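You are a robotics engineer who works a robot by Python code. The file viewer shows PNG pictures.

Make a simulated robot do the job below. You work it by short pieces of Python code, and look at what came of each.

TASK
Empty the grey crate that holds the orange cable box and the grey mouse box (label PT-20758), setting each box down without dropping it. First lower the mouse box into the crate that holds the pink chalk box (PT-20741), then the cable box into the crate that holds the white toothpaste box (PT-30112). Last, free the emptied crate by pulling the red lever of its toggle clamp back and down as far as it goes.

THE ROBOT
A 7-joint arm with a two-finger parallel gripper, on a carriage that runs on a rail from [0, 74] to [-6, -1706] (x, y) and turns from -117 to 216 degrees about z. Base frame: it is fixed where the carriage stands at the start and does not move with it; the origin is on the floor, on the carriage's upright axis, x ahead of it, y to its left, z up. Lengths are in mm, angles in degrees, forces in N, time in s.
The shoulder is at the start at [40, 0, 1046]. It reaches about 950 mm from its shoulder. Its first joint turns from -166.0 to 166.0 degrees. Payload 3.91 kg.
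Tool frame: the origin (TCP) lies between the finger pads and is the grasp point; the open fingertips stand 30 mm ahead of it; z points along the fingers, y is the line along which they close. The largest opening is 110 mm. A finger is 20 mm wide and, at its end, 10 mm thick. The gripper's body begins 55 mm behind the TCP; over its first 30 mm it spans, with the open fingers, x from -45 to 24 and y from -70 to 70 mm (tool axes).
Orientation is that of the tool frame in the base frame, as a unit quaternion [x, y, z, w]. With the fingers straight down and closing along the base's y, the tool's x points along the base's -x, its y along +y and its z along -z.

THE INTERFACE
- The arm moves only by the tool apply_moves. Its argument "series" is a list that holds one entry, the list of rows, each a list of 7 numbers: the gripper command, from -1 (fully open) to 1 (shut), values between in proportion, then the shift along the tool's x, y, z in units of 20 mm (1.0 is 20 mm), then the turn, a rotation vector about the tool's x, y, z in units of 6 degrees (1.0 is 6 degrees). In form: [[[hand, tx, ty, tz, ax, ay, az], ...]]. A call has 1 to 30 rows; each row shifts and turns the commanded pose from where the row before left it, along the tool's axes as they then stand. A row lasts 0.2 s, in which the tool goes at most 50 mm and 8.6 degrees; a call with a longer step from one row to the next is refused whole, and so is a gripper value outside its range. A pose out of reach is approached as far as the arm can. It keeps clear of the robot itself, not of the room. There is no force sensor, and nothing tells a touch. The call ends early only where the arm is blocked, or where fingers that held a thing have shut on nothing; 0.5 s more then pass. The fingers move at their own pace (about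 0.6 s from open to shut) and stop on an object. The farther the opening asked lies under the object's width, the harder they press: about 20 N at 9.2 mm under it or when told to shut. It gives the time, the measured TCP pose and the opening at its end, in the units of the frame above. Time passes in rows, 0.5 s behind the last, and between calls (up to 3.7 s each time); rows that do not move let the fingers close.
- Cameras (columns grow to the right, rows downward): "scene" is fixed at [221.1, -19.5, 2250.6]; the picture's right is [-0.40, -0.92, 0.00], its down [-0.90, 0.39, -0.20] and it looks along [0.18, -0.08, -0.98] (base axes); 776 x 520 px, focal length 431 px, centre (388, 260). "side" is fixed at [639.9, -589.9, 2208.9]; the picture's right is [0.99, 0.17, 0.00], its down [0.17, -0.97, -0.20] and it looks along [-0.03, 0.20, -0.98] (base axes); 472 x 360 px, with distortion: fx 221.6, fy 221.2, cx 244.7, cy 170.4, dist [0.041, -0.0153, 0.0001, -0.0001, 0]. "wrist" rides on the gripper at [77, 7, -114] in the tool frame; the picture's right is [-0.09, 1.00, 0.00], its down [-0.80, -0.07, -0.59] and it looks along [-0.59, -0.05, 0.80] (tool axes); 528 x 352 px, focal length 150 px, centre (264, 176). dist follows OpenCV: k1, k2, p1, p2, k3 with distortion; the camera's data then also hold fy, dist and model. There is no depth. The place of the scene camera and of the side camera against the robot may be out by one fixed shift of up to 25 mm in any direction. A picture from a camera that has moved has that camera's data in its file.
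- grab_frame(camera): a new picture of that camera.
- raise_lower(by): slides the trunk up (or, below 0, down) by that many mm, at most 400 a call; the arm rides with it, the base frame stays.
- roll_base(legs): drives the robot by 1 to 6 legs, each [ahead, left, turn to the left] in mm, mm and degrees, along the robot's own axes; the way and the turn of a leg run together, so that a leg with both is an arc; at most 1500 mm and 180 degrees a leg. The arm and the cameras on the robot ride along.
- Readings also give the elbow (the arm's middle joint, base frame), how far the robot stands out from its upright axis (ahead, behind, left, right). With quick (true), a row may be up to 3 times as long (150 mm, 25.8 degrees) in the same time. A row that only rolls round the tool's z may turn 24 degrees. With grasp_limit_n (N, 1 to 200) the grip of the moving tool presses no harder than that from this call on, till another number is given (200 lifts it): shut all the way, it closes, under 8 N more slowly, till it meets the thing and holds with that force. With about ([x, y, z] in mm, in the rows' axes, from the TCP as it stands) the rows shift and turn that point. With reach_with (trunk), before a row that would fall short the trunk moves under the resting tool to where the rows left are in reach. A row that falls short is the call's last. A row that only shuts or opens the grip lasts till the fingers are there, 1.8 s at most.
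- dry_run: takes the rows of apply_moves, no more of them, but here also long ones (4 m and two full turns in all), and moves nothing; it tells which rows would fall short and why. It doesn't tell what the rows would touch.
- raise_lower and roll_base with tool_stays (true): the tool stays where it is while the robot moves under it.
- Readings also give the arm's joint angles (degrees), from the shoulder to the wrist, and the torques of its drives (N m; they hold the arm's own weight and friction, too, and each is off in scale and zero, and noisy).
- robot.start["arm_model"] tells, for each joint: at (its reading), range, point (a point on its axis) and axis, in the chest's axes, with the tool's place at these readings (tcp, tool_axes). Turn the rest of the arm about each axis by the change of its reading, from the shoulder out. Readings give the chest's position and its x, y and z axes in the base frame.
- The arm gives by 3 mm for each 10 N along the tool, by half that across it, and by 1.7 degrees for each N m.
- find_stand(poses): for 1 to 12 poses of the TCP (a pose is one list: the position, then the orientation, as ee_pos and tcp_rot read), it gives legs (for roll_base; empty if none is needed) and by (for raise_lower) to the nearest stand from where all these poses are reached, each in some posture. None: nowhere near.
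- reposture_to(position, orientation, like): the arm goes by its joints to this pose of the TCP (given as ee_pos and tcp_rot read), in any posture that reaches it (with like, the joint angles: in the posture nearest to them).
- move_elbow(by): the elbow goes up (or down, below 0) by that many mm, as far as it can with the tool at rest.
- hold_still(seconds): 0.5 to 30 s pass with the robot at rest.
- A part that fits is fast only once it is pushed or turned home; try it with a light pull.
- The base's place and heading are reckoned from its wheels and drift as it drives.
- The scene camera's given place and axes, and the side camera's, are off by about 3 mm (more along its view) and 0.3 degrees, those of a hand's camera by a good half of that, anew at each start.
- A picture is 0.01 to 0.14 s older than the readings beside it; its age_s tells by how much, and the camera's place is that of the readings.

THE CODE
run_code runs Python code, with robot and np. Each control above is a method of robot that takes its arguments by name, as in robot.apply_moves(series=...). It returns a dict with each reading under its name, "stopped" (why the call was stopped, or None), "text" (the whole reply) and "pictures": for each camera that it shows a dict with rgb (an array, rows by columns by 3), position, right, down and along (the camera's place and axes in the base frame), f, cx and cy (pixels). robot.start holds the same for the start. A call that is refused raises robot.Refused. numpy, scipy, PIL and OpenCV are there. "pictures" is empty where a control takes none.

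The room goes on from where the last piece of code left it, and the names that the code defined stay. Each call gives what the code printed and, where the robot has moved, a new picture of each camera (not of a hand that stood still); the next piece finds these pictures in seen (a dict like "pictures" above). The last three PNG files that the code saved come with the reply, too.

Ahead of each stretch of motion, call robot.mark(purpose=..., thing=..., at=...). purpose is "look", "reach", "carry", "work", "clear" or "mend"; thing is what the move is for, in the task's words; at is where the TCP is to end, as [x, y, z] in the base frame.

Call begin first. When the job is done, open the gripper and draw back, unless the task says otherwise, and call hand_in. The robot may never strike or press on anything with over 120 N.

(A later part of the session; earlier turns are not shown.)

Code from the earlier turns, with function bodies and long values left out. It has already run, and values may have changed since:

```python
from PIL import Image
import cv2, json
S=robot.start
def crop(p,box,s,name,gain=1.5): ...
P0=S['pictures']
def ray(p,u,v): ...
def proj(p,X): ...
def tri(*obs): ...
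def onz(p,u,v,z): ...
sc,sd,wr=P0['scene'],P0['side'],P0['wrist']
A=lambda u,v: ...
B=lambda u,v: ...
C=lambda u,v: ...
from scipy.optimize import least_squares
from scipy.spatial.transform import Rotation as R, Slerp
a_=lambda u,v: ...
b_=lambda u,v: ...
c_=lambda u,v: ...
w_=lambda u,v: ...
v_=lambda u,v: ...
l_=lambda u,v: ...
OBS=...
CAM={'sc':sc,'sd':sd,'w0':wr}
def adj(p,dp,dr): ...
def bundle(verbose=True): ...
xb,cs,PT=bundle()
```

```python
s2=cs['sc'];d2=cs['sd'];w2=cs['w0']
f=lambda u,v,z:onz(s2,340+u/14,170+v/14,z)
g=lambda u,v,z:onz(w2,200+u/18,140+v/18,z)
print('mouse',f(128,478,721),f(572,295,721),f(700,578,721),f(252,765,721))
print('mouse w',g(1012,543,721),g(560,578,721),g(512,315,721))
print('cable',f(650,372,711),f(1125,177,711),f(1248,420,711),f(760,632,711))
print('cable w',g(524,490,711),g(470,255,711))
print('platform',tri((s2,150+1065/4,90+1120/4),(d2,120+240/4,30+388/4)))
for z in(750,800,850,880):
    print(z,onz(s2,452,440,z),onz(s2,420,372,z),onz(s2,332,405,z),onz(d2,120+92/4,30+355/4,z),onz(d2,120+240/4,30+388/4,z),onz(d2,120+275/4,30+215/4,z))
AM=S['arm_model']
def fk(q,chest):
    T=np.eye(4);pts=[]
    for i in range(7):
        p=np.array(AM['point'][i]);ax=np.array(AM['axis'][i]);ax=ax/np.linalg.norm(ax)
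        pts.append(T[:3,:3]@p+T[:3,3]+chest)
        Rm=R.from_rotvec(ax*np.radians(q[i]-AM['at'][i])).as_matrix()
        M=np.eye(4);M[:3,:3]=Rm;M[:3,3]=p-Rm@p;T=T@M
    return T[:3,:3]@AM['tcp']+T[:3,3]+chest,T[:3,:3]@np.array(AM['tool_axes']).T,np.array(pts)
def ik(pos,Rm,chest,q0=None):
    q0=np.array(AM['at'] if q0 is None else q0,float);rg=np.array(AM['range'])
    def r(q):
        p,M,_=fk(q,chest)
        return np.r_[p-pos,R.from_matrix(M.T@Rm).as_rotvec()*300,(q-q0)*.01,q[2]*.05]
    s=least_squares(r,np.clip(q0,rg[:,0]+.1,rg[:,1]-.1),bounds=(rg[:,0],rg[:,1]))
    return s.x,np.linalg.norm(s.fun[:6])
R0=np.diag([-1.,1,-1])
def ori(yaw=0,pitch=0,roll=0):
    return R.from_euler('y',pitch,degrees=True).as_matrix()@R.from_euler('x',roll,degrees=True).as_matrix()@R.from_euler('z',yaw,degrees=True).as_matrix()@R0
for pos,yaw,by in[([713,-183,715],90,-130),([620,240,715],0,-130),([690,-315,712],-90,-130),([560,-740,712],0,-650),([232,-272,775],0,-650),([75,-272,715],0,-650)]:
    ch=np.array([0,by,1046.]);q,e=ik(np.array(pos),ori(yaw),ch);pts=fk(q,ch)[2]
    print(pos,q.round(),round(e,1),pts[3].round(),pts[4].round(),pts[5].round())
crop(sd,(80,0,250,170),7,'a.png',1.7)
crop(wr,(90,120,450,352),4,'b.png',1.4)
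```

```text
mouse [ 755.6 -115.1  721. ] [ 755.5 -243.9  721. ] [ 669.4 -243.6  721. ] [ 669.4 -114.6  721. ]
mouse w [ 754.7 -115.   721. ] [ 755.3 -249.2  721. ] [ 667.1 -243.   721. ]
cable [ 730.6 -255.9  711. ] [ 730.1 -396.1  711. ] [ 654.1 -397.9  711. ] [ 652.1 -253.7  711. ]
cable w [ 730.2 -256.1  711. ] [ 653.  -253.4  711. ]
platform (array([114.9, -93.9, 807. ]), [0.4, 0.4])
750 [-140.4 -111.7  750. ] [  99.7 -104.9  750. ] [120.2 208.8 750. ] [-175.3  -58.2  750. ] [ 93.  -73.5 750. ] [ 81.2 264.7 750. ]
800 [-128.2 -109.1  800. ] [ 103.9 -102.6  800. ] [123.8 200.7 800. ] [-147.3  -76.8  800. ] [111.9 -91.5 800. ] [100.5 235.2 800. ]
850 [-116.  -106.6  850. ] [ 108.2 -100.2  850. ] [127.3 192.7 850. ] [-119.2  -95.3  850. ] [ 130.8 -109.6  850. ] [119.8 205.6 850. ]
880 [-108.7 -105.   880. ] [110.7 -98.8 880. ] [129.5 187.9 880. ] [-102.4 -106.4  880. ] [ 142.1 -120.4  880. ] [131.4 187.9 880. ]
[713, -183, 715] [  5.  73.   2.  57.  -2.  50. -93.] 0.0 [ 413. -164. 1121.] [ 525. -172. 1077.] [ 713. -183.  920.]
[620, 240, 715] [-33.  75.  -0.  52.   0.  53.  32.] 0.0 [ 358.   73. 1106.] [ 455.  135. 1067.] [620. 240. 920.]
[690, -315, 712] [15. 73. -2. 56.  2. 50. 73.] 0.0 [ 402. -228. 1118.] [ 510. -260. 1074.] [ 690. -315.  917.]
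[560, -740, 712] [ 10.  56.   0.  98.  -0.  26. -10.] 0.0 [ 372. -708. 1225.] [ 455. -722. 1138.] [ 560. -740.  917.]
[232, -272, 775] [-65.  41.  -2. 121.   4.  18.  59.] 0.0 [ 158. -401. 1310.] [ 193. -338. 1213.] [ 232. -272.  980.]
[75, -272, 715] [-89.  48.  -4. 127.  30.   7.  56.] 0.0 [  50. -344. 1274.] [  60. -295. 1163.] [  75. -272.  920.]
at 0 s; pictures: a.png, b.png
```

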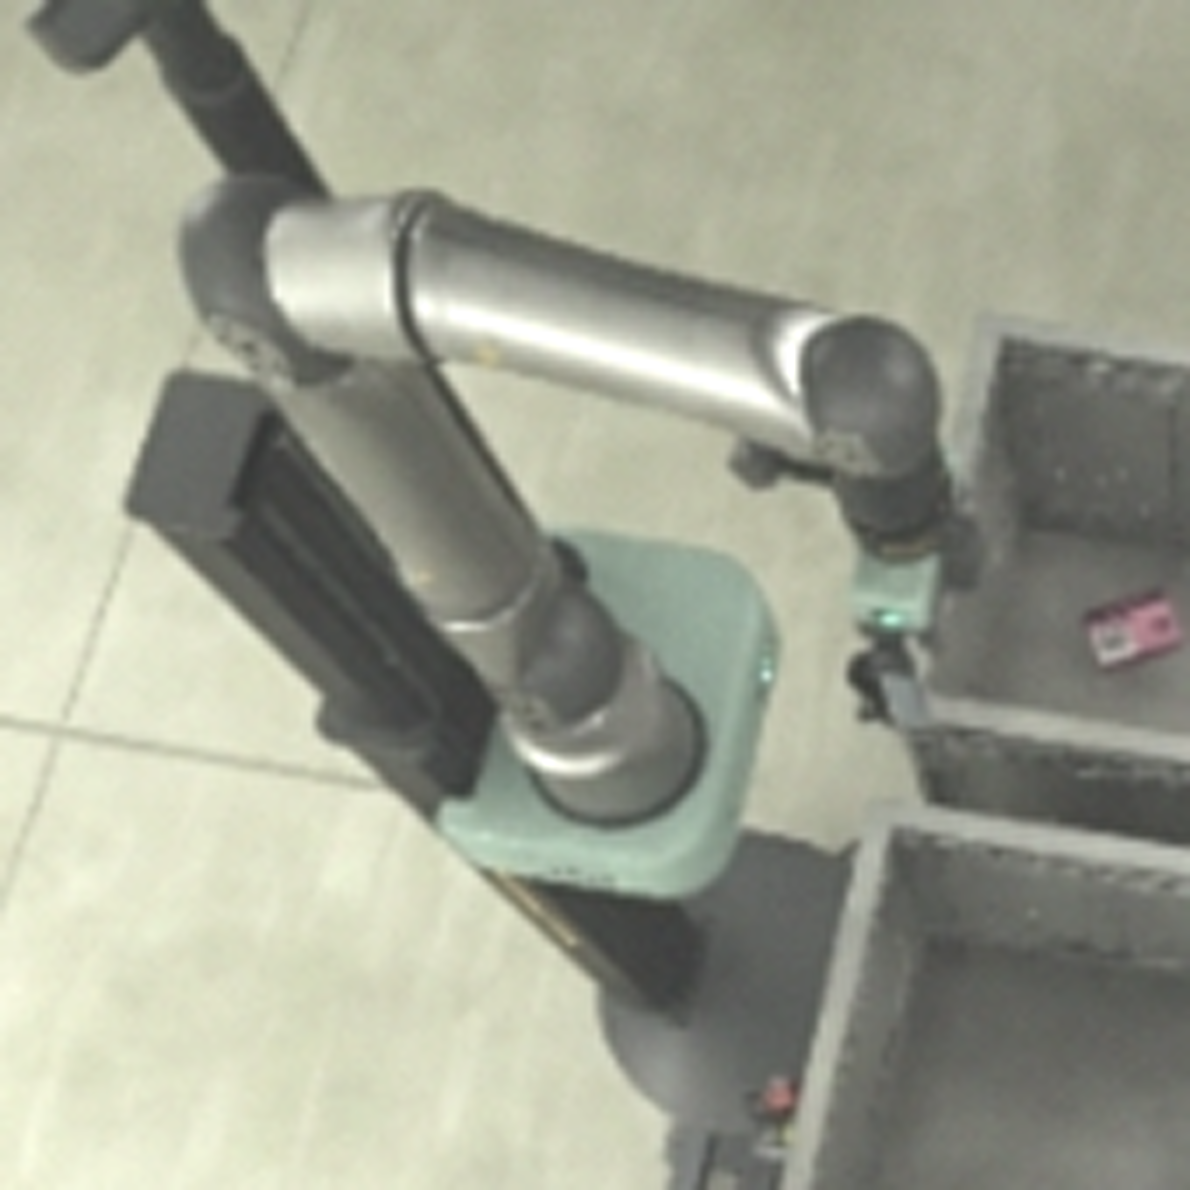

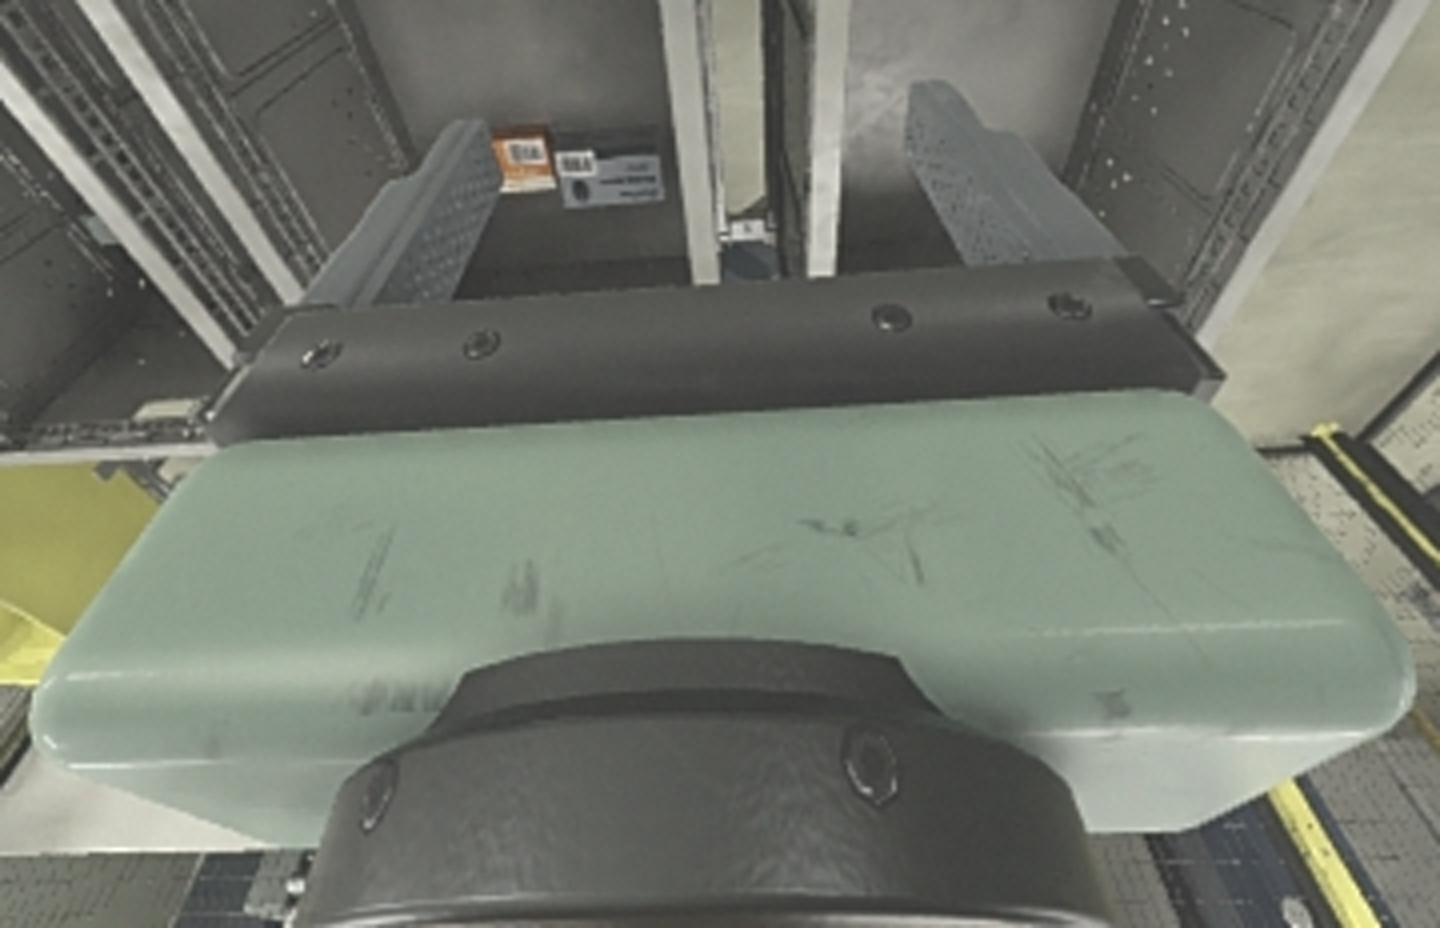

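```python
last=S
def pose():
    return np.array(last['ee_pos'],float),R.from_quat(last['tcp_rot']).as_matrix()
def rows_from(poses,hand,start=None):
    p,M=start or pose();rows=[]
    for i,(p2,M2) in enumerate(poses):
        h=hand[i] if hasattr(hand,'__len__') else hand
        rows.append([float(h),*map(float,M.T@(p2-p)/20),*map(float,np.degrees(R.from_matrix(M.T@M2).as_rotvec())/6)])
        p,M=p2,M2
    return rows
def path(wps,M1=None,rad=80,v=42,acc=12,vend=5,turn=(0,1),start=None):
    p0,M0=start or pose();M1=M0 if M1 is None else M1
    W=[p0]+[np.array(w,float) for w in wps];pts=[W[0]]
    for i in range(1,len(W)-1):
        a,b,c=W[i-1:i+2];la,lc=np.linalg.norm(a-b),np.linalg.norm(c-b)
        ra=min(rad,la*(.9 if i==1 else .5));rc=min(rad,lc*(.9 if i==len(W)-2 else .5))
        s,e=b+(a-b)/la*ra,b+(c-b)/lc*rc
        for t in np.linspace(0,1,20): pts.append((1-t)**2*s+2*t*(1-t)*b+t*t*e)
    pts.append(W[-1]);pts=np.array(pts)
    L=np.r_[0,np.cumsum(np.linalg.norm(np.diff(pts,axis=0),axis=1))];T=L[-1]
    ss=np.linspace(0,T,600);vv=np.minimum(v,np.minimum(np.sqrt(25+2*acc*ss),np.sqrt(vend**2+2*acc*.7*(T-ss))))
    tt=np.r_[0,np.cumsum(np.diff(ss)/((vv[1:]+vv[:-1])/2))];n=max(1,int(np.ceil(tt[-1])))
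    sk=np.interp(np.arange(1,n+1)/n*tt[-1],tt,ss);rv=R.from_matrix(M0.T@M1).as_rotvec();out=[]
    for s in sk:
        u=np.clip((s/T-turn[0])/(turn[1]-turn[0]),0,1)
        out.append((np.array([np.interp(s,L,pts[:,k]) for k in range(3)]),M0@R.from_rotvec(rv*u).as_matrix()))
    mx=max(np.degrees(R.from_matrix(a[1].T@b[1]).magnitude()) for a,b in zip([(p0,M0)]+out,out))
    if mx>8.3: return path(wps,M1,rad,v*.95,acc,vend,turn,start)
    return out
def show(r):
    print({k:r.get(k) for k in('stopped','time_s','ee_pos','tcp_rot','width','joint angles','joint torques','elbow','robot x, y, heading','chest position')})
def go(rows,**k):
    global last
    assert len(rows)<=30,len(rows)
    last=robot.apply_moves(series=[rows],**k);show(last);return last
robot.mark(purpose='reach',thing='grey mouse box',at=[712,-180,712])
last=robot.roll_base(legs=[[0,-130,0]]);show(last)
rows=rows_from(path([[712,-185,1060],[712,-182,850]],ori(90),turn=(0,.8),rad=90),-1)
print(len(rows));print(robot.dry_run(series=[rows])['text'])
```

```text
{'stopped': None, 'time_s': 1.4, 'ee_pos': [390.3, -170.4, 1258.1], 'tcp_rot': [0.0, 1.0, 0.001, 0.0], 'width': 109.8, 'joint angles': [5.3, -6.7, -1.2, 97.1, -0.1, 89.6, -6.5], 'joint torques': [-0.39, -6.93, -0.23, -7.64, -0.11, -0.02, -0.03], 'elbow': [30.6, -130.2, 1427.6], 'robot x, y, heading': [-2.0, -127.8, 0.3], 'chest position': [-0.8, -129.7, 1047.1]}
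17
every row is in reach
at 1 s; pictures: scene, wrist, side
```

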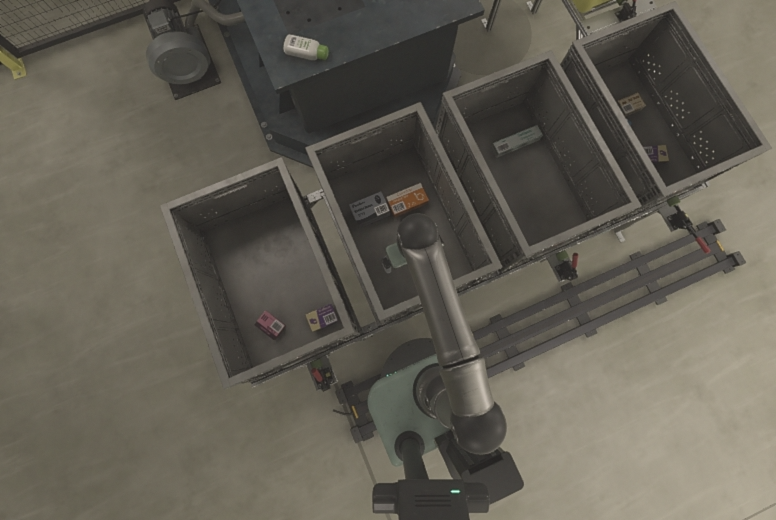

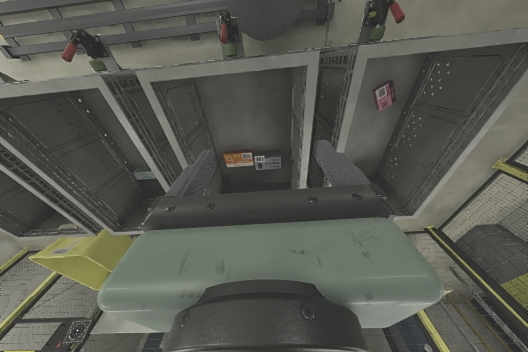

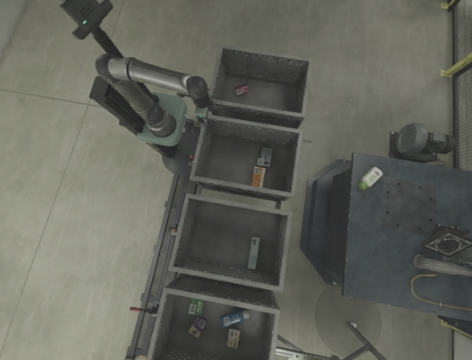

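```python
P1=dict(seen);CAM['w1']=P1['wrist']
rows=rows_from(path([[712,-185,1060],[712,-181,810]],ori(90),turn=(0,.75),rad=90),-1)
r=go(rows)
P2=r['pictures'];print(P2.keys())
crop(P2['wrist'],(100,0,420,230),5,'a.png',1.5)
crop(P1['wrist'],(30,0,430,200),4,'b.png',1.5)
```

```text
{'stopped': None, 'time_s': 5.5, 'ee_pos': [713.3, -181.8, 810.7], 'tcp_rot': [0.707, -0.707, 0.002, 0.002], 'width': 109.8, 'joint angles': [8.9, 63.4, 9.2, 61.0, -10.1, 56.3, -89.2], 'joint torques': [-0.33, -25.63, 0.76, -6.72, -0.13, -0.09, 0.01], 'elbow': [392.2, -180.2, 1183.9], 'robot x, y, heading': [-1.9, -127.2, -0.0], 'chest position': [-0.7, -130.1, 1047.1]}
dict_keys([])
Traceback (most recent call last):
  File "code6", line 6, in <module>
    crop(P2['wrist'],(100,0,420,230),5,'a.png',1.5)
         ~~^^^^^^^^^
KeyError: 'wrist'
at 5 s; pictures: scene, wrist, side
```

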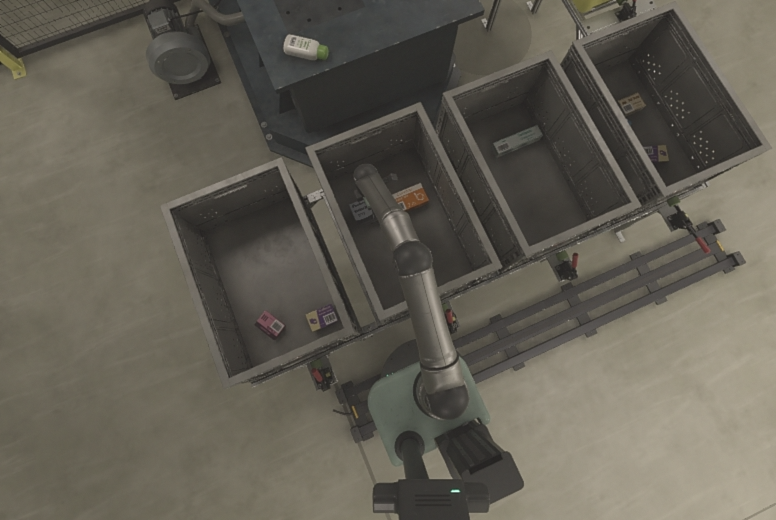

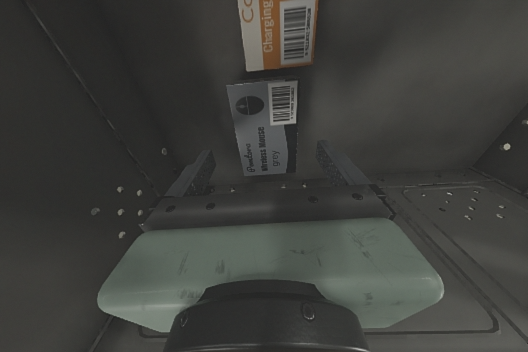

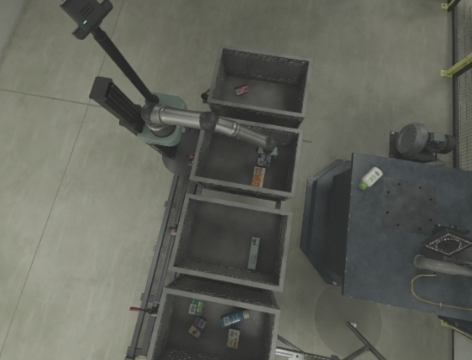

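```python
P2=dict(seen);CAM['w2']=P2['wrist']
crop(P2['wrist'],(190,0,350,200),7,'a.png',2.3)
crop(P1['wrist'],(30,0,430,200),4,'b.png',1.5)
crop(P2['wrist'],(0,0,528,352),3,'c.png',2.8)
```

```text
at 5 s; pictures: a.png, b.png, c.png
```

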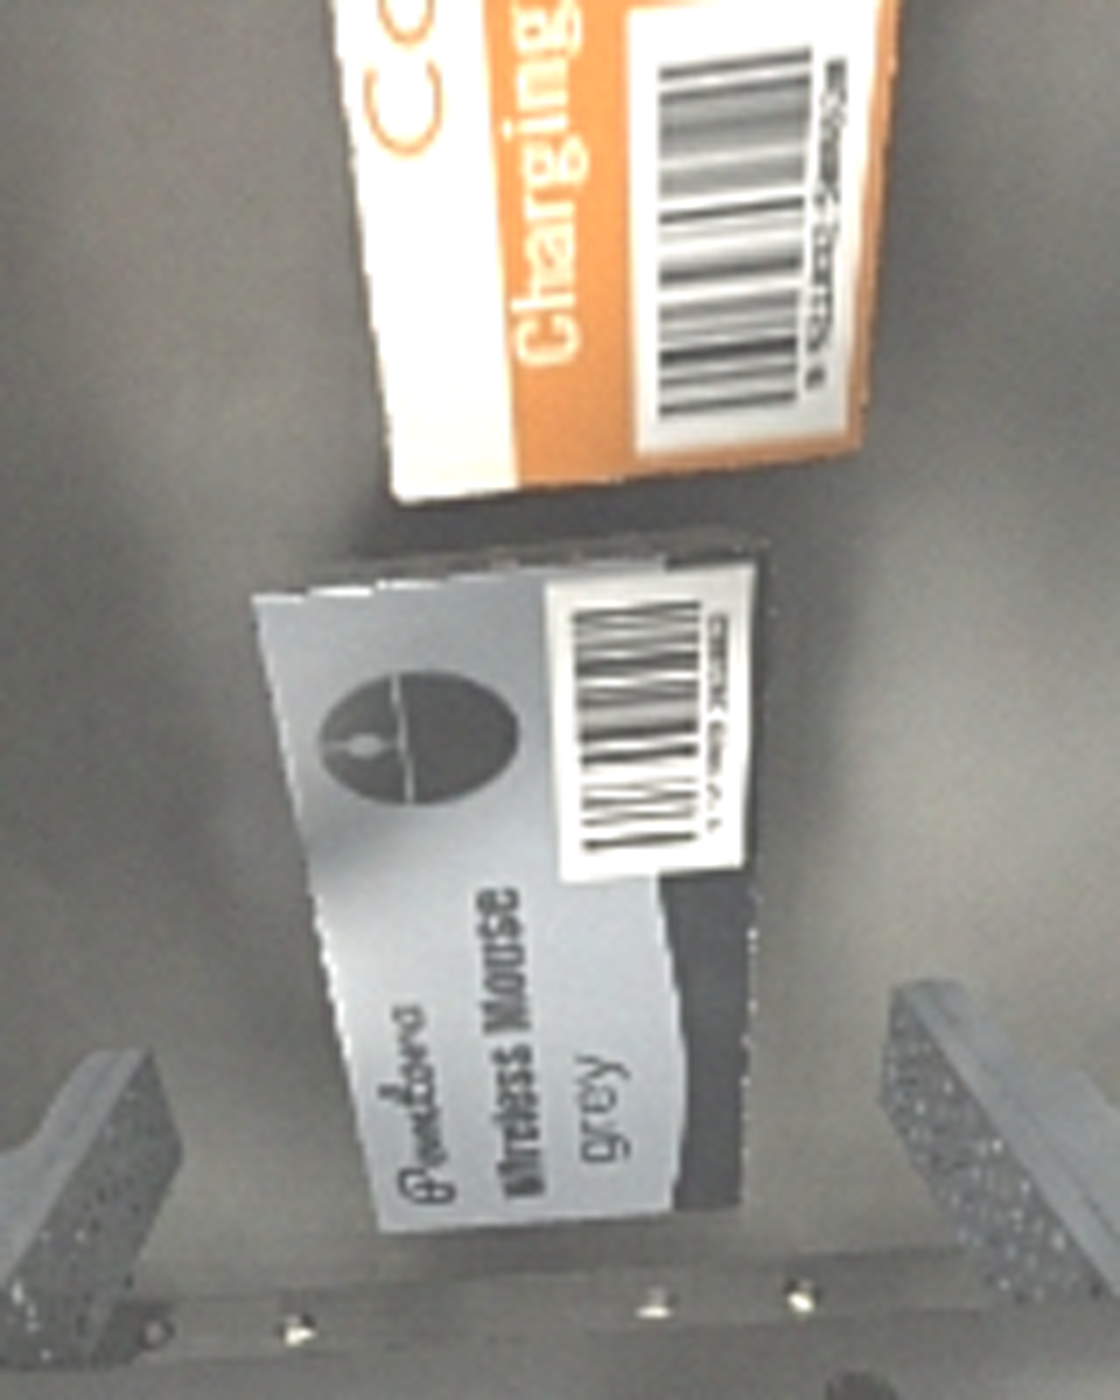

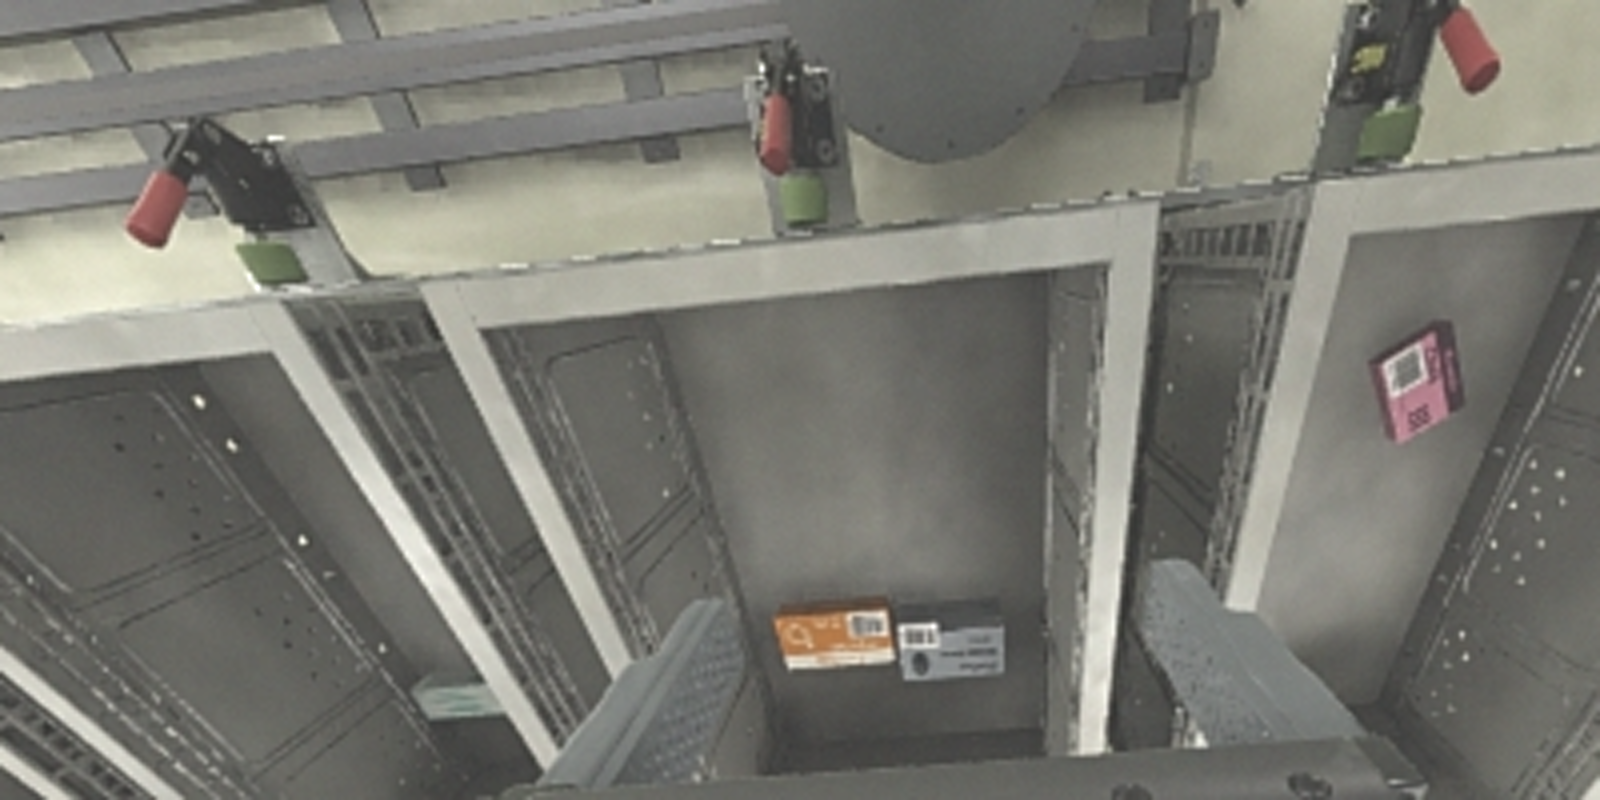

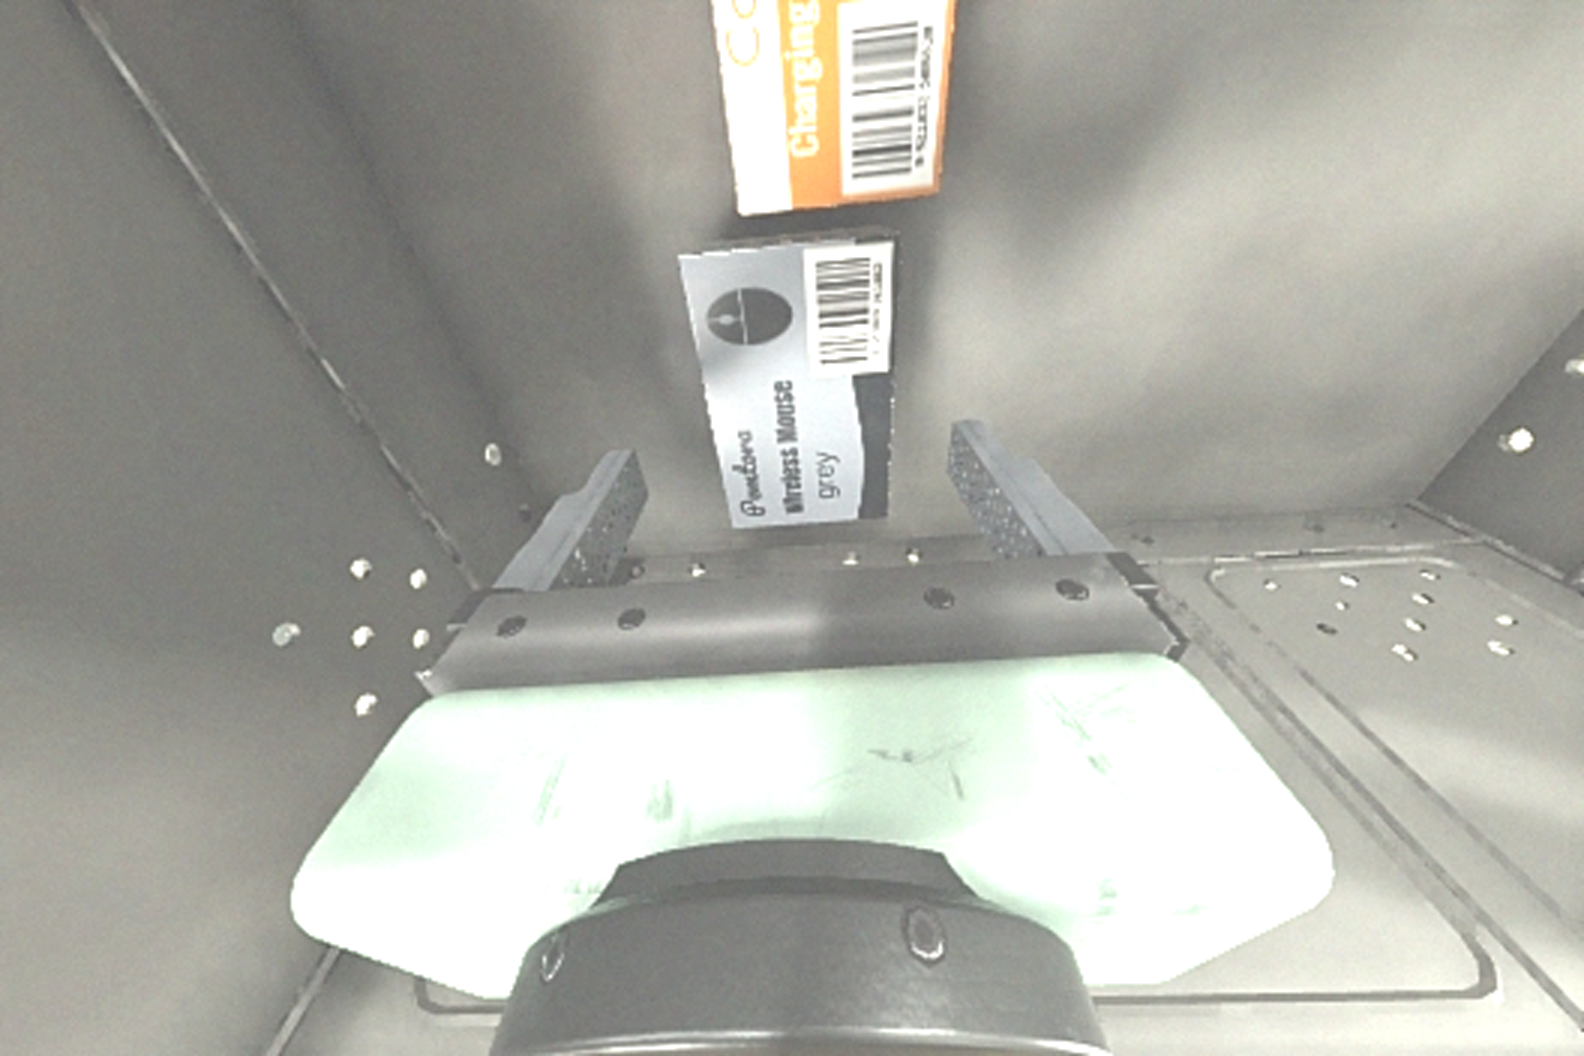

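```python
x1=lambda u,v:('w1',30+u/4,v/4)
x2=lambda u,v:('w2',190+u/7,v/7)
s_=lambda u,v:('sc',340+u/14,170+v/14)
g_=lambda u,v:('w0',200+u/18,140+v/18)
OBS['r_c2nr'].append(x1(417,281));OBS['r_c2nr_i'].append(x1(480,329));OBS['r_c2nl'].append(x1(1159,200))
OBS['r_c3nl'].append(x1(273,299));OBS['r_c3nl_i'].append(x1(272,352));OBS['r_c1nr_i'].append(x1(1351,236))
OBS['pinklab'].append(x1(1407,371));OBS['mouselab']+=[x1(920,636),x2(652,729)];OBS['mouseicon']+=[x1(921,662),x2(420,739)]
OBS['cablelab']+=[x1(868,624)];OBS['lev2top'].append(x1(775,160));OBS['lev3top'].append(x1(147,234));OBS['lev1top'].append(x1(1484,74))
OBS['screw2a'].append(x1(826,151));OBS['screw2b'].append(x1(817,88))
OBS['m_fl']=[s_(128,478),g_(1012,543),x1(1004,673),x2(382,1232)]
OBS['m_fr']=[s_(572,295),g_(560,578),x1(903,680),x2(252,596)]
OBS['m_nr']=[s_(700,578),x2(768,545)]
OBS['c_fl']=[s_(650,372),g_(524,490),x1(894,661),x2(395,503)]
OBS['c_nl']=[s_(760,632),x2(860,447)]
OBS['c_fr']=[s_(1125,177),x1(788,670)]
OBS['c_nr']=[s_(1248,420),x1(775,615)]
xb,cs,PT=bundle()
def plane(p,a,b):
    o,d1=ray(p,*a);_,d2=ray(p,*b);n=np.cross(d1,d2);n/=np.linalg.norm(n);return n,n@o
def lineat(pls,k,val):
    idx=[i for i in range(3) if i!=k]
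    Am=np.array([n[idx] for n,c in pls]);b=np.array([c-n[k]*val for n,c in pls])
    return np.linalg.lstsq(Am,b,rcond=None)[0].round(1)
pl=[plane(cs['w2'],(190+150/7,1298/7),(1405/3,505/3)),plane(cs['w1'],x1(1047,280)[1:],x1(1040,728)[1:])]
print('left floor edge',lineat(pl,0,450),lineat(pl,0,750))
zt=PT['mouseicon'][2]
print([onz(cs['w2'],*x2(*q)[1:],zt) for q in[(382,1232),(252,596),(768,545),(740,1207)]])
```

```text
[  5.95 -12.33   3.96   0.32  -1.22  -0.57  -0.27   0.34   0.    -0.07
   0.73   0.76   0.1   -0.14   0.14  -0.08  -0.6   -0.35  -0.02  -0.16
   0.02 965.92]
r_c1fl [900.  437.3 965.9] [0.0, 0.0]
r_c1fr [899.3  34.9 966. ] [0.2, 0.5]
r_c1nl [302.3 439.1 966.4] [0.8, 0.8, 0.4]
r_c1nl_i [324.3 417.7 966.1] [0.3, 0.2]
r_c1nr_i [323.   58.5 965.7] [0.6, 0.1, 0.3]
r_c2fl [898.9 -47.9 966. ] [0.2, 0.3]
r_c2fr [ 897.6 -452.6  966.1] [0.5, 0.8]
r_c2nr [ 297.9 -452.2  965.9] [0.2, 0.5, 0.9, 0.8]
r_c2nr_i [ 321.5 -428.8  965.9] [0.7, 0.2, 0.1]
r_c2nl [299.7 -45.2 965.6] [0.8, 1.0, 0.7]
r_c3fl [ 898.2 -536.1  965.9] [0.1, 0.2]
r_c3fr [ 894.7 -938.2  966. ] [0.3, 0.4]
r_c3nr [ 297.  -937.1  965.8] [0.3, 0.5]
r_c3nl [ 297.1 -535.9  965.8] [0.9, 0.1, 0.4, 0.4]
r_c3nl_i [ 321.6 -557.5  965.7] [0.5, 0.2, 0.2]
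pinklab [444.5 293.6 696.5] [0.1, 1.1, 0.2, 0.2]
purple [409.7 170.5 688.7] [0.1, 0.1]
mouselab [ 686.2 -218.6  721.8] [0.3, 0.1, 0.2, 0.2, 0.1]
mouseicon [ 727.1 -220.7  722.3] [0.2, 0.4, 0.2, 0.4, 0.0]
cablelab [ 670.3 -281.1  711.8] [0.2, 0.2, 0.2, 0.2]
toothlab [ 733.1 -749.9  710.7] [0.1, 0.2]
lev2top [ 245.  -274.8  790.4] [0.2, 0.2, 0.1]
lev3top [ 243.7 -758.3  796.8] [0.1, 0.3, 0.4]
lev1top [246.2 214.6 790.4] [0.3, 0.4, 0.2]
screw2a [ 228.8 -252.3  667.4] [0.2, 0.1, 0.2]
screw2b [ 190.6 -252.2  670. ] [0.1, 0.2, 0.1]
pad2 [ 263.  -270.2  712.6] [0.2, 0.2]
m_fl [ 751.3 -115.3  723.9] [0.2, 0.1, 0.3, 0.0]
m_fr [ 750.7 -245.   725.5] [0.4, 0.6, 0.6, 0.1]
m_nr [ 667.  -244.2  720.7] [0.1, 0.0]
c_fl [ 726.9 -255.   713.9] [0.2, 0.1, 0.4, 0.1]
c_nl [ 650.3 -255.5  708. ] [0.3, 0.1]
c_fr [ 726.  -395.4  715.1] [0.1, 0.1]
c_nr [ 657.5 -402.3  689.9] [0.1, 0.2]
left floor edge [-60.7 674.3] [-60.6 674.2]
[array([ 751.6, -114.1,  722.3]), array([ 751.5, -244.7,  722.3]), array([ 667.3, -244.3,  722.3]), array([ 667.1, -114.2,  722.3])]
at 5 s; pictures: none, as the robot has not moved
```

```python
robot.mark(purpose='reach',thing='grey mouse box',at=[709.4,-179.5,712])
rows=rows_from(path([[709.4,-179.5,770],[709.4,-179.5,712]],ori(90),v=28,rad=20,turn=(0,.5)),-1)+[[1,0,0,0,0,0,0]]
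r=go(rows)
```

```text
{'stopped': None, 'time_s': 7.8, 'ee_pos': [709.1, -179.0, 712.7], 'tcp_rot': [0.707, -0.707, -0.002, -0.002], 'width': 83.3, 'joint angles': [8.6, 72.9, 8.9, 58.3, -10.8, 49.5, -89.0], 'joint torques': [-0.22, -25.97, 0.88, -6.57, -0.07, 0.13, 0.05], 'elbow': [412.0, -179.1, 1120.2], 'robot x, y, heading': [-1.9, -127.2, -0.0], 'chest position': [-0.7, -130.1, 1047.1]}
at 8 s; pictures: scene, wrist, side
```

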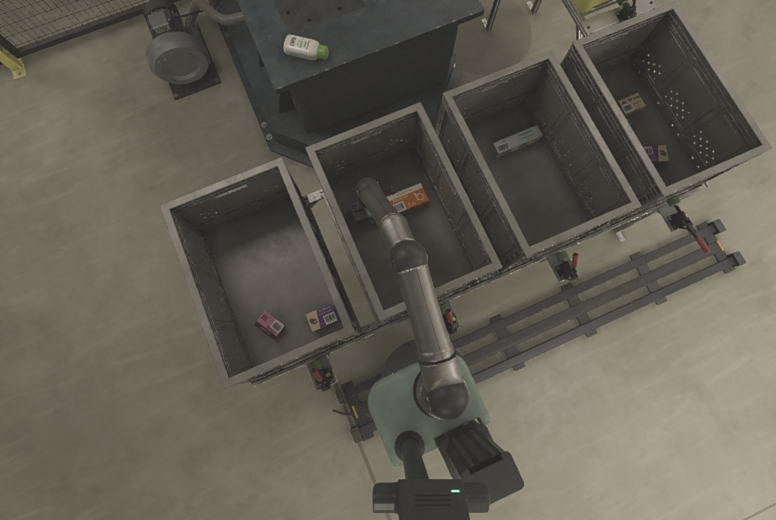

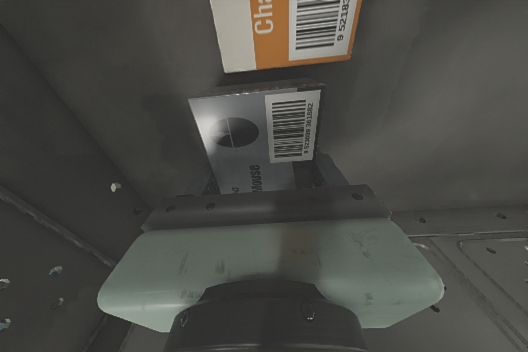

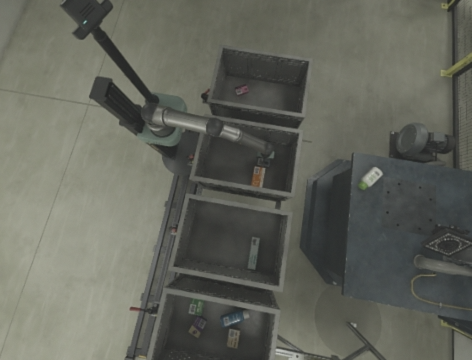

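```python
P3=dict(seen);CAM['w3']=P3['wrist']
robot.mark(purpose='carry',thing='grey mouse box',at=[625,220,712])
ps=path([[706,-181,1075],[625,220,1075],[625,220,760]],ori(0),v=45,rad=90,turn=(.25,.78))
rows=rows_from(ps,1);print(len(rows))
d=robot.dry_run(series=[rows])['text'];print(d)
if 'every row is in reach' in d: r=go(rows)
```

```text
27
every row is in reach
{'stopped': None, 'time_s': 13.7, 'ee_pos': [625.1, 219.8, 759.3], 'tcp_rot': [0.0, 1.0, -0.001, 0.0], 'width': 83.3, 'joint angles': [-32.4, 69.4, -3.4, 56.7, 3.8, 54.0, 29.0], 'joint torques': [-0.76, -27.59, -0.76, -7.07, -0.08, -0.03, 0.02], 'elbow': [352.9, 69.3, 1145.4], 'robot x, y, heading': [-1.9, -127.2, -0.0], 'chest position': [-0.6, -130.0, 1047.3]}
at 14 s; pictures: scene, wrist, side
```

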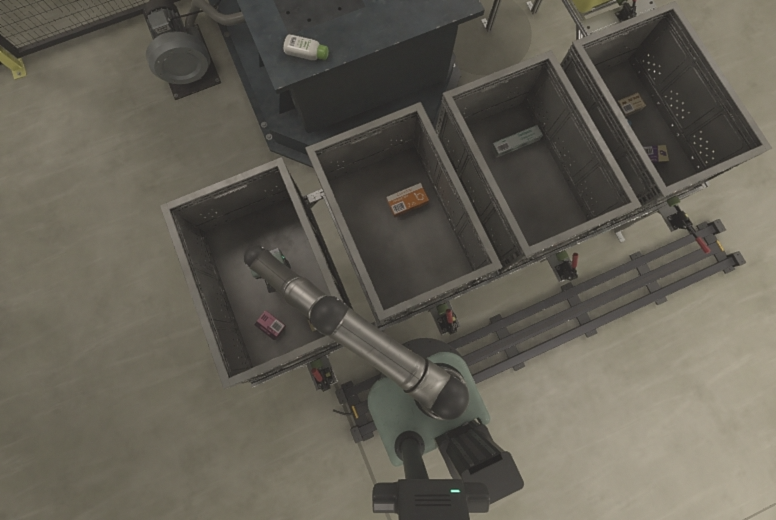

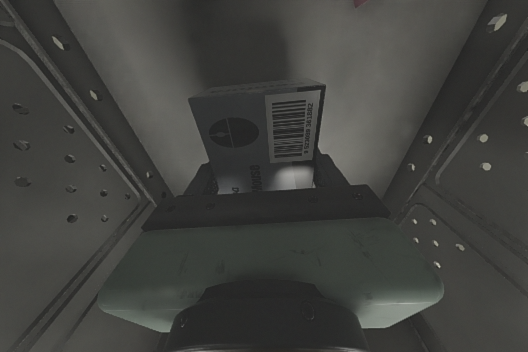

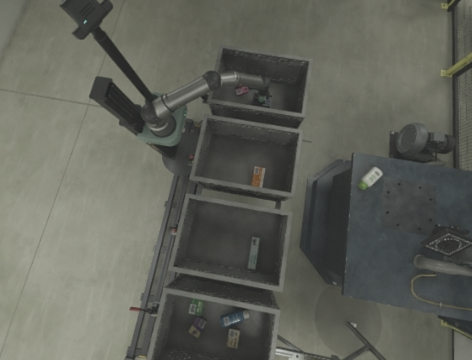

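```python
P4=dict(seen);CAM['w4']=P4['wrist']
crop(P4['wrist'],(0,0,528,240),3,'a.png',2.5)
crop(P3['wrist'],(0,0,528,240),3,'b.png',2.5)
```

```text
at 14 s; pictures: a.png, b.png
```

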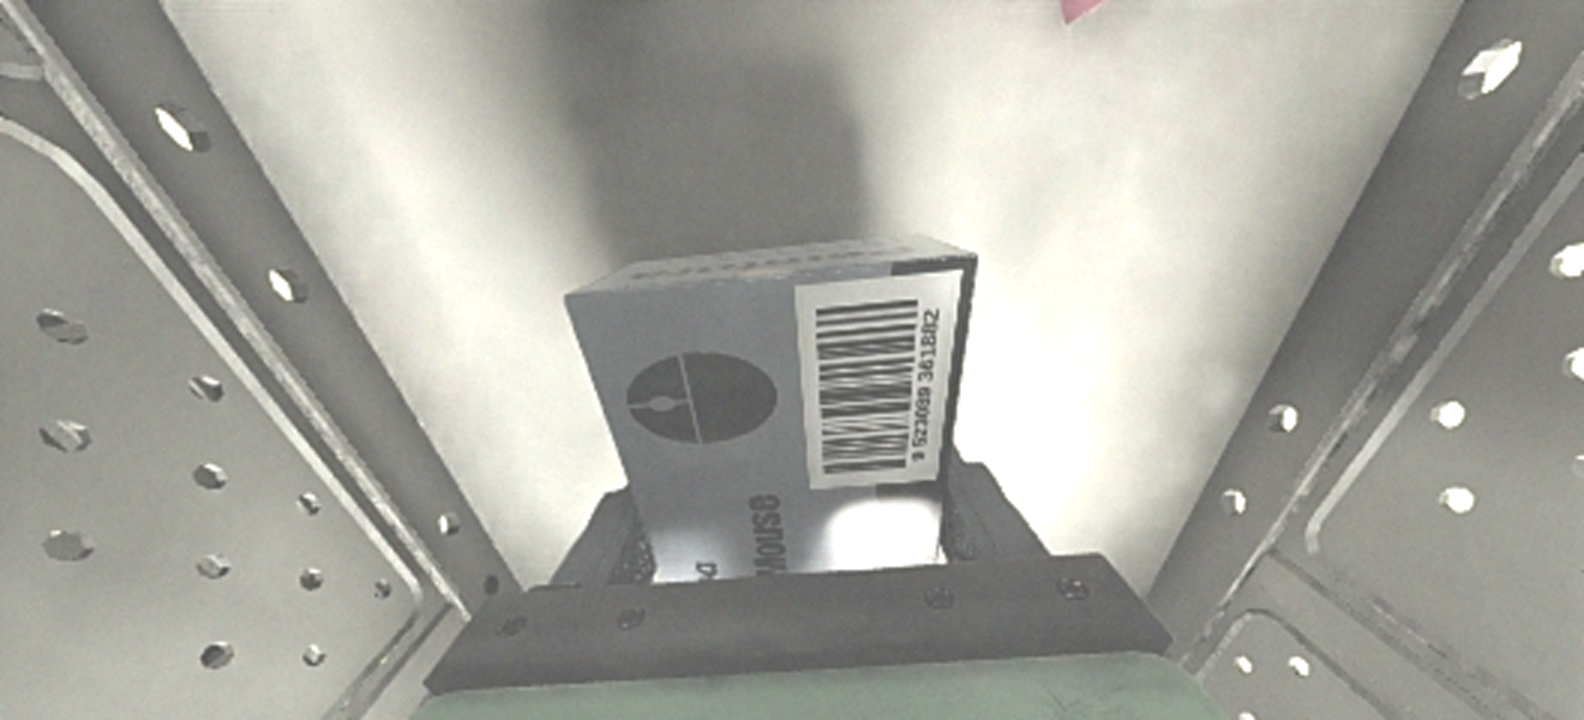

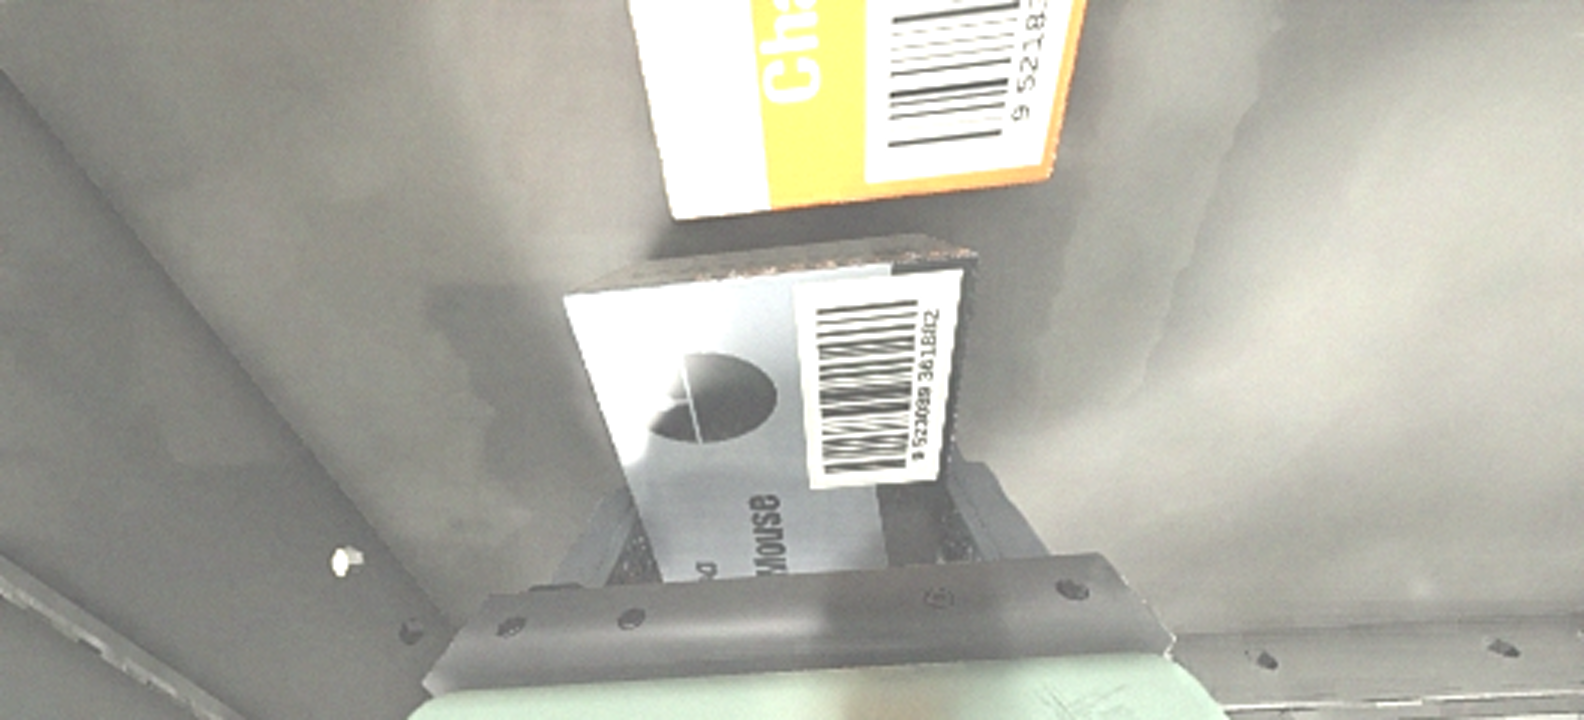

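```python
x3=lambda u,v:('w3',u/3,v/3)
OBS['c_fl'].append(x3(674,220));OBS['c_nl'].append(x3(1052,179));OBS.pop('c_nr')
xb,cs,PT=bundle(False);print(xb[:22].round(2),PT['c_fl'],PT['c_nl'],PT['c_fr'])
pl=[plane(cs['w2'],(190+150/7,1298/7),(1405/3,505/3)),plane(cs['w1'],x1(1047,280)[1:],x1(1040,728)[1:]),plane(cs['w3'],(1180/3,634/3),(1580/3,613/3))]
print('c2 left',lineat(pl,0,600))
pl=[plane(cs['w4'],(1464/3,0),(1152/3,598/3)),plane(cs['w1'],x1(1583,218)[1:],x1(1380,700)[1:]),plane(cs['w0'],v_(630,283)[1:],v_(460,825)[1:])]
print('c1 left',lineat(pl,0,600))
for z in(665,670,675,680):
    print(z,[onz(cs['w4'],u/3,v/3,z)[1] for u,v in[(1464,0),(1152,598),(160,0),(522,588)]], 'c2',[onz(cs['w1'],*x1(*q)[1:],z)[1] for q in[(1047,280),(660,315),(745,600)]])
print([onz(cs['w3'],u/3,v/3,z) for z in(670,675,680) for u,v in[(640,260),(925,234)]])
```

```text
[  5.56 -12.67   3.4    0.13  -1.29  -0.78  -0.21   0.31   0.01   0.11
   0.78   0.95   0.11  -0.11   0.15  -0.37  -0.93  -0.7   -0.18  -0.16
   0.03 966.42] [ 726.78927221 -254.18584515  718.55280101] [ 651.24275676 -253.90998023  713.30353527] [ 726.02839003 -394.95483619  718.38662405]
c2 left [-61.4 677.1]
c1 left [424.2 676.4]
665 [np.float64(436.3), np.float64(440.3), np.float64(36.8), np.float64(36.0)] c2 [np.float64(-59.6), np.float64(-441.0), np.float64(-444.3)]
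670 [np.float64(431.3), np.float64(435.2), np.float64(41.4), np.float64(40.6)] c2 [np.float64(-60.3), np.float64(-439.0), np.float64(-442.4)]
675 [np.float64(426.3), np.float64(430.1), np.float64(45.9), np.float64(45.2)] c2 [np.float64(-61.0), np.float64(-437.1), np.float64(-440.4)]
680 [np.float64(421.2), np.float64(425.0), np.float64(50.5), np.float64(49.8)] c2 [np.float64(-61.8), np.float64(-435.1), np.float64(-438.4)]
[array([ 750.4, -243.8,  670. ]), array([ 665.3, -242.8,  670. ]), array([ 748.9, -244.2,  675. ]), array([ 666.5, -243.3,  675. ]), array([ 747.3, -244.6,  680. ]), array([ 667.7, -243.7,  680. ])]
at 14 s; pictures: none, as the robot has not moved
```

```python
r=go(rows_from(path([[625,220,711]],ori(0),v=14,acc=6,vend=3),1))
```

```text
{'stopped': None, 'time_s': 14.9, 'ee_pos': [624.6, 219.2, 712.4], 'tcp_rot': [0.001, 1.0, -0.001, 0.002], 'width': 83.3, 'joint angles': [-32.4, 74.5, -3.3, 54.0, 3.8, 51.5, 29.2], 'joint torques': [-0.68, -25.33, -0.75, -6.17, -0.07, -0.12, -0.03], 'elbow': [357.9, 70.1, 1113.4], 'robot x, y, heading': [-1.9, -127.2, -0.0], 'chest position': [-0.8, -130.2, 1047.4]}
at 15 s; pictures: scene, wrist, side
```

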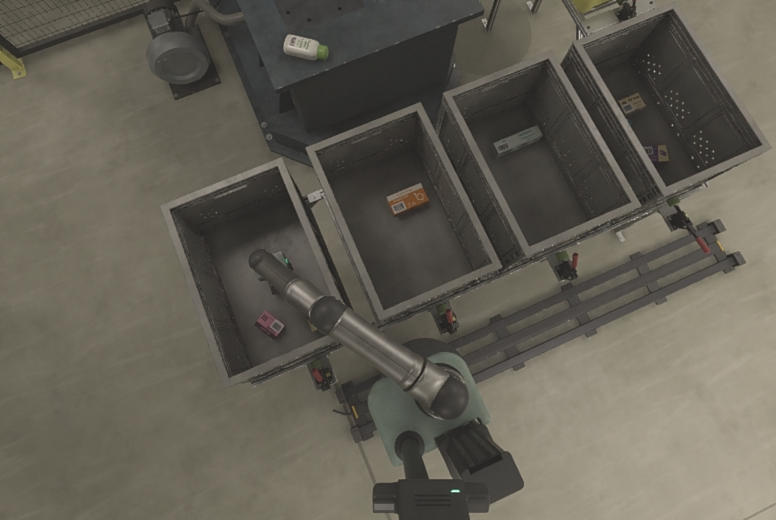

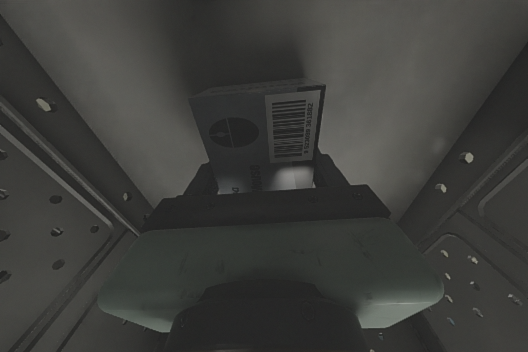

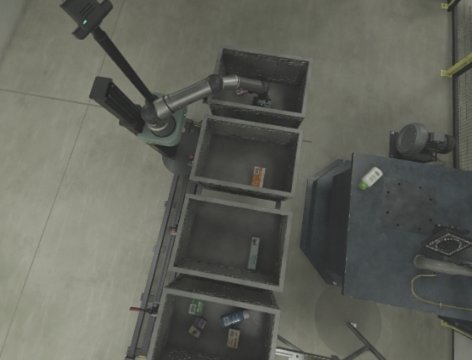

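```python
robot.mark(purpose='clear',thing='grey mouse box',at=[625,220,712])
r=go([[-1,0,0,0,0,0,0]])
assert r['width']>105
robot.mark(purpose='reach',thing='orange cable box',at=[688.5,-324.5,712])
ps=path([[625,219.5,1060],[688.5,-320,1060],[688.5,-324,800]],ori(-90),v=45,rad=90,turn=(.22,.76))
rows=rows_from(ps,-1);print(len(rows))
d=robot.dry_run(series=[rows])['text'];print(d)
if 'every row is in reach' in d: r=go(rows)
```

```text
{'stopped': None, 'time_s': 15.5, 'ee_pos': [623.4, 220.2, 710.8], 'tcp_rot': [0.001, 1.0, -0.001, 0.002], 'width': 109.8, 'joint angles': [-32.4, 74.5, -3.3, 54.5, 3.8, 51.0, 29.2], 'joint torques': [0.22, -26.41, -0.53, -6.6, -0.06, 0.02, -0.06], 'elbow': [360.9, 71.1, 1113.5], 'robot x, y, heading': [-1.9, -127.2, -0.0], 'chest position': [-0.7, -130.1, 1047.3]}
28
every row is in reach
{'stopped': None, 'time_s': 21.6, 'ee_pos': [690.2, -324.6, 798.3], 'tcp_rot': [0.705, 0.709, -0.001, -0.002], 'width': 109.8, 'joint angles': [7.0, 66.9, -20.7, 58.4, 22.5, 58.5, 62.0], 'joint torques': [0.08, -25.43, -3.14, -6.86, -0.08, -0.05, -0.07], 'elbow': [399.2, -190.6, 1164.4], 'robot x, y, heading': [-1.9, -127.2, -0.0], 'chest position': [-1.5, -129.3, 1047.1]}
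at 22 s; pictures: scene, wrist, side
```

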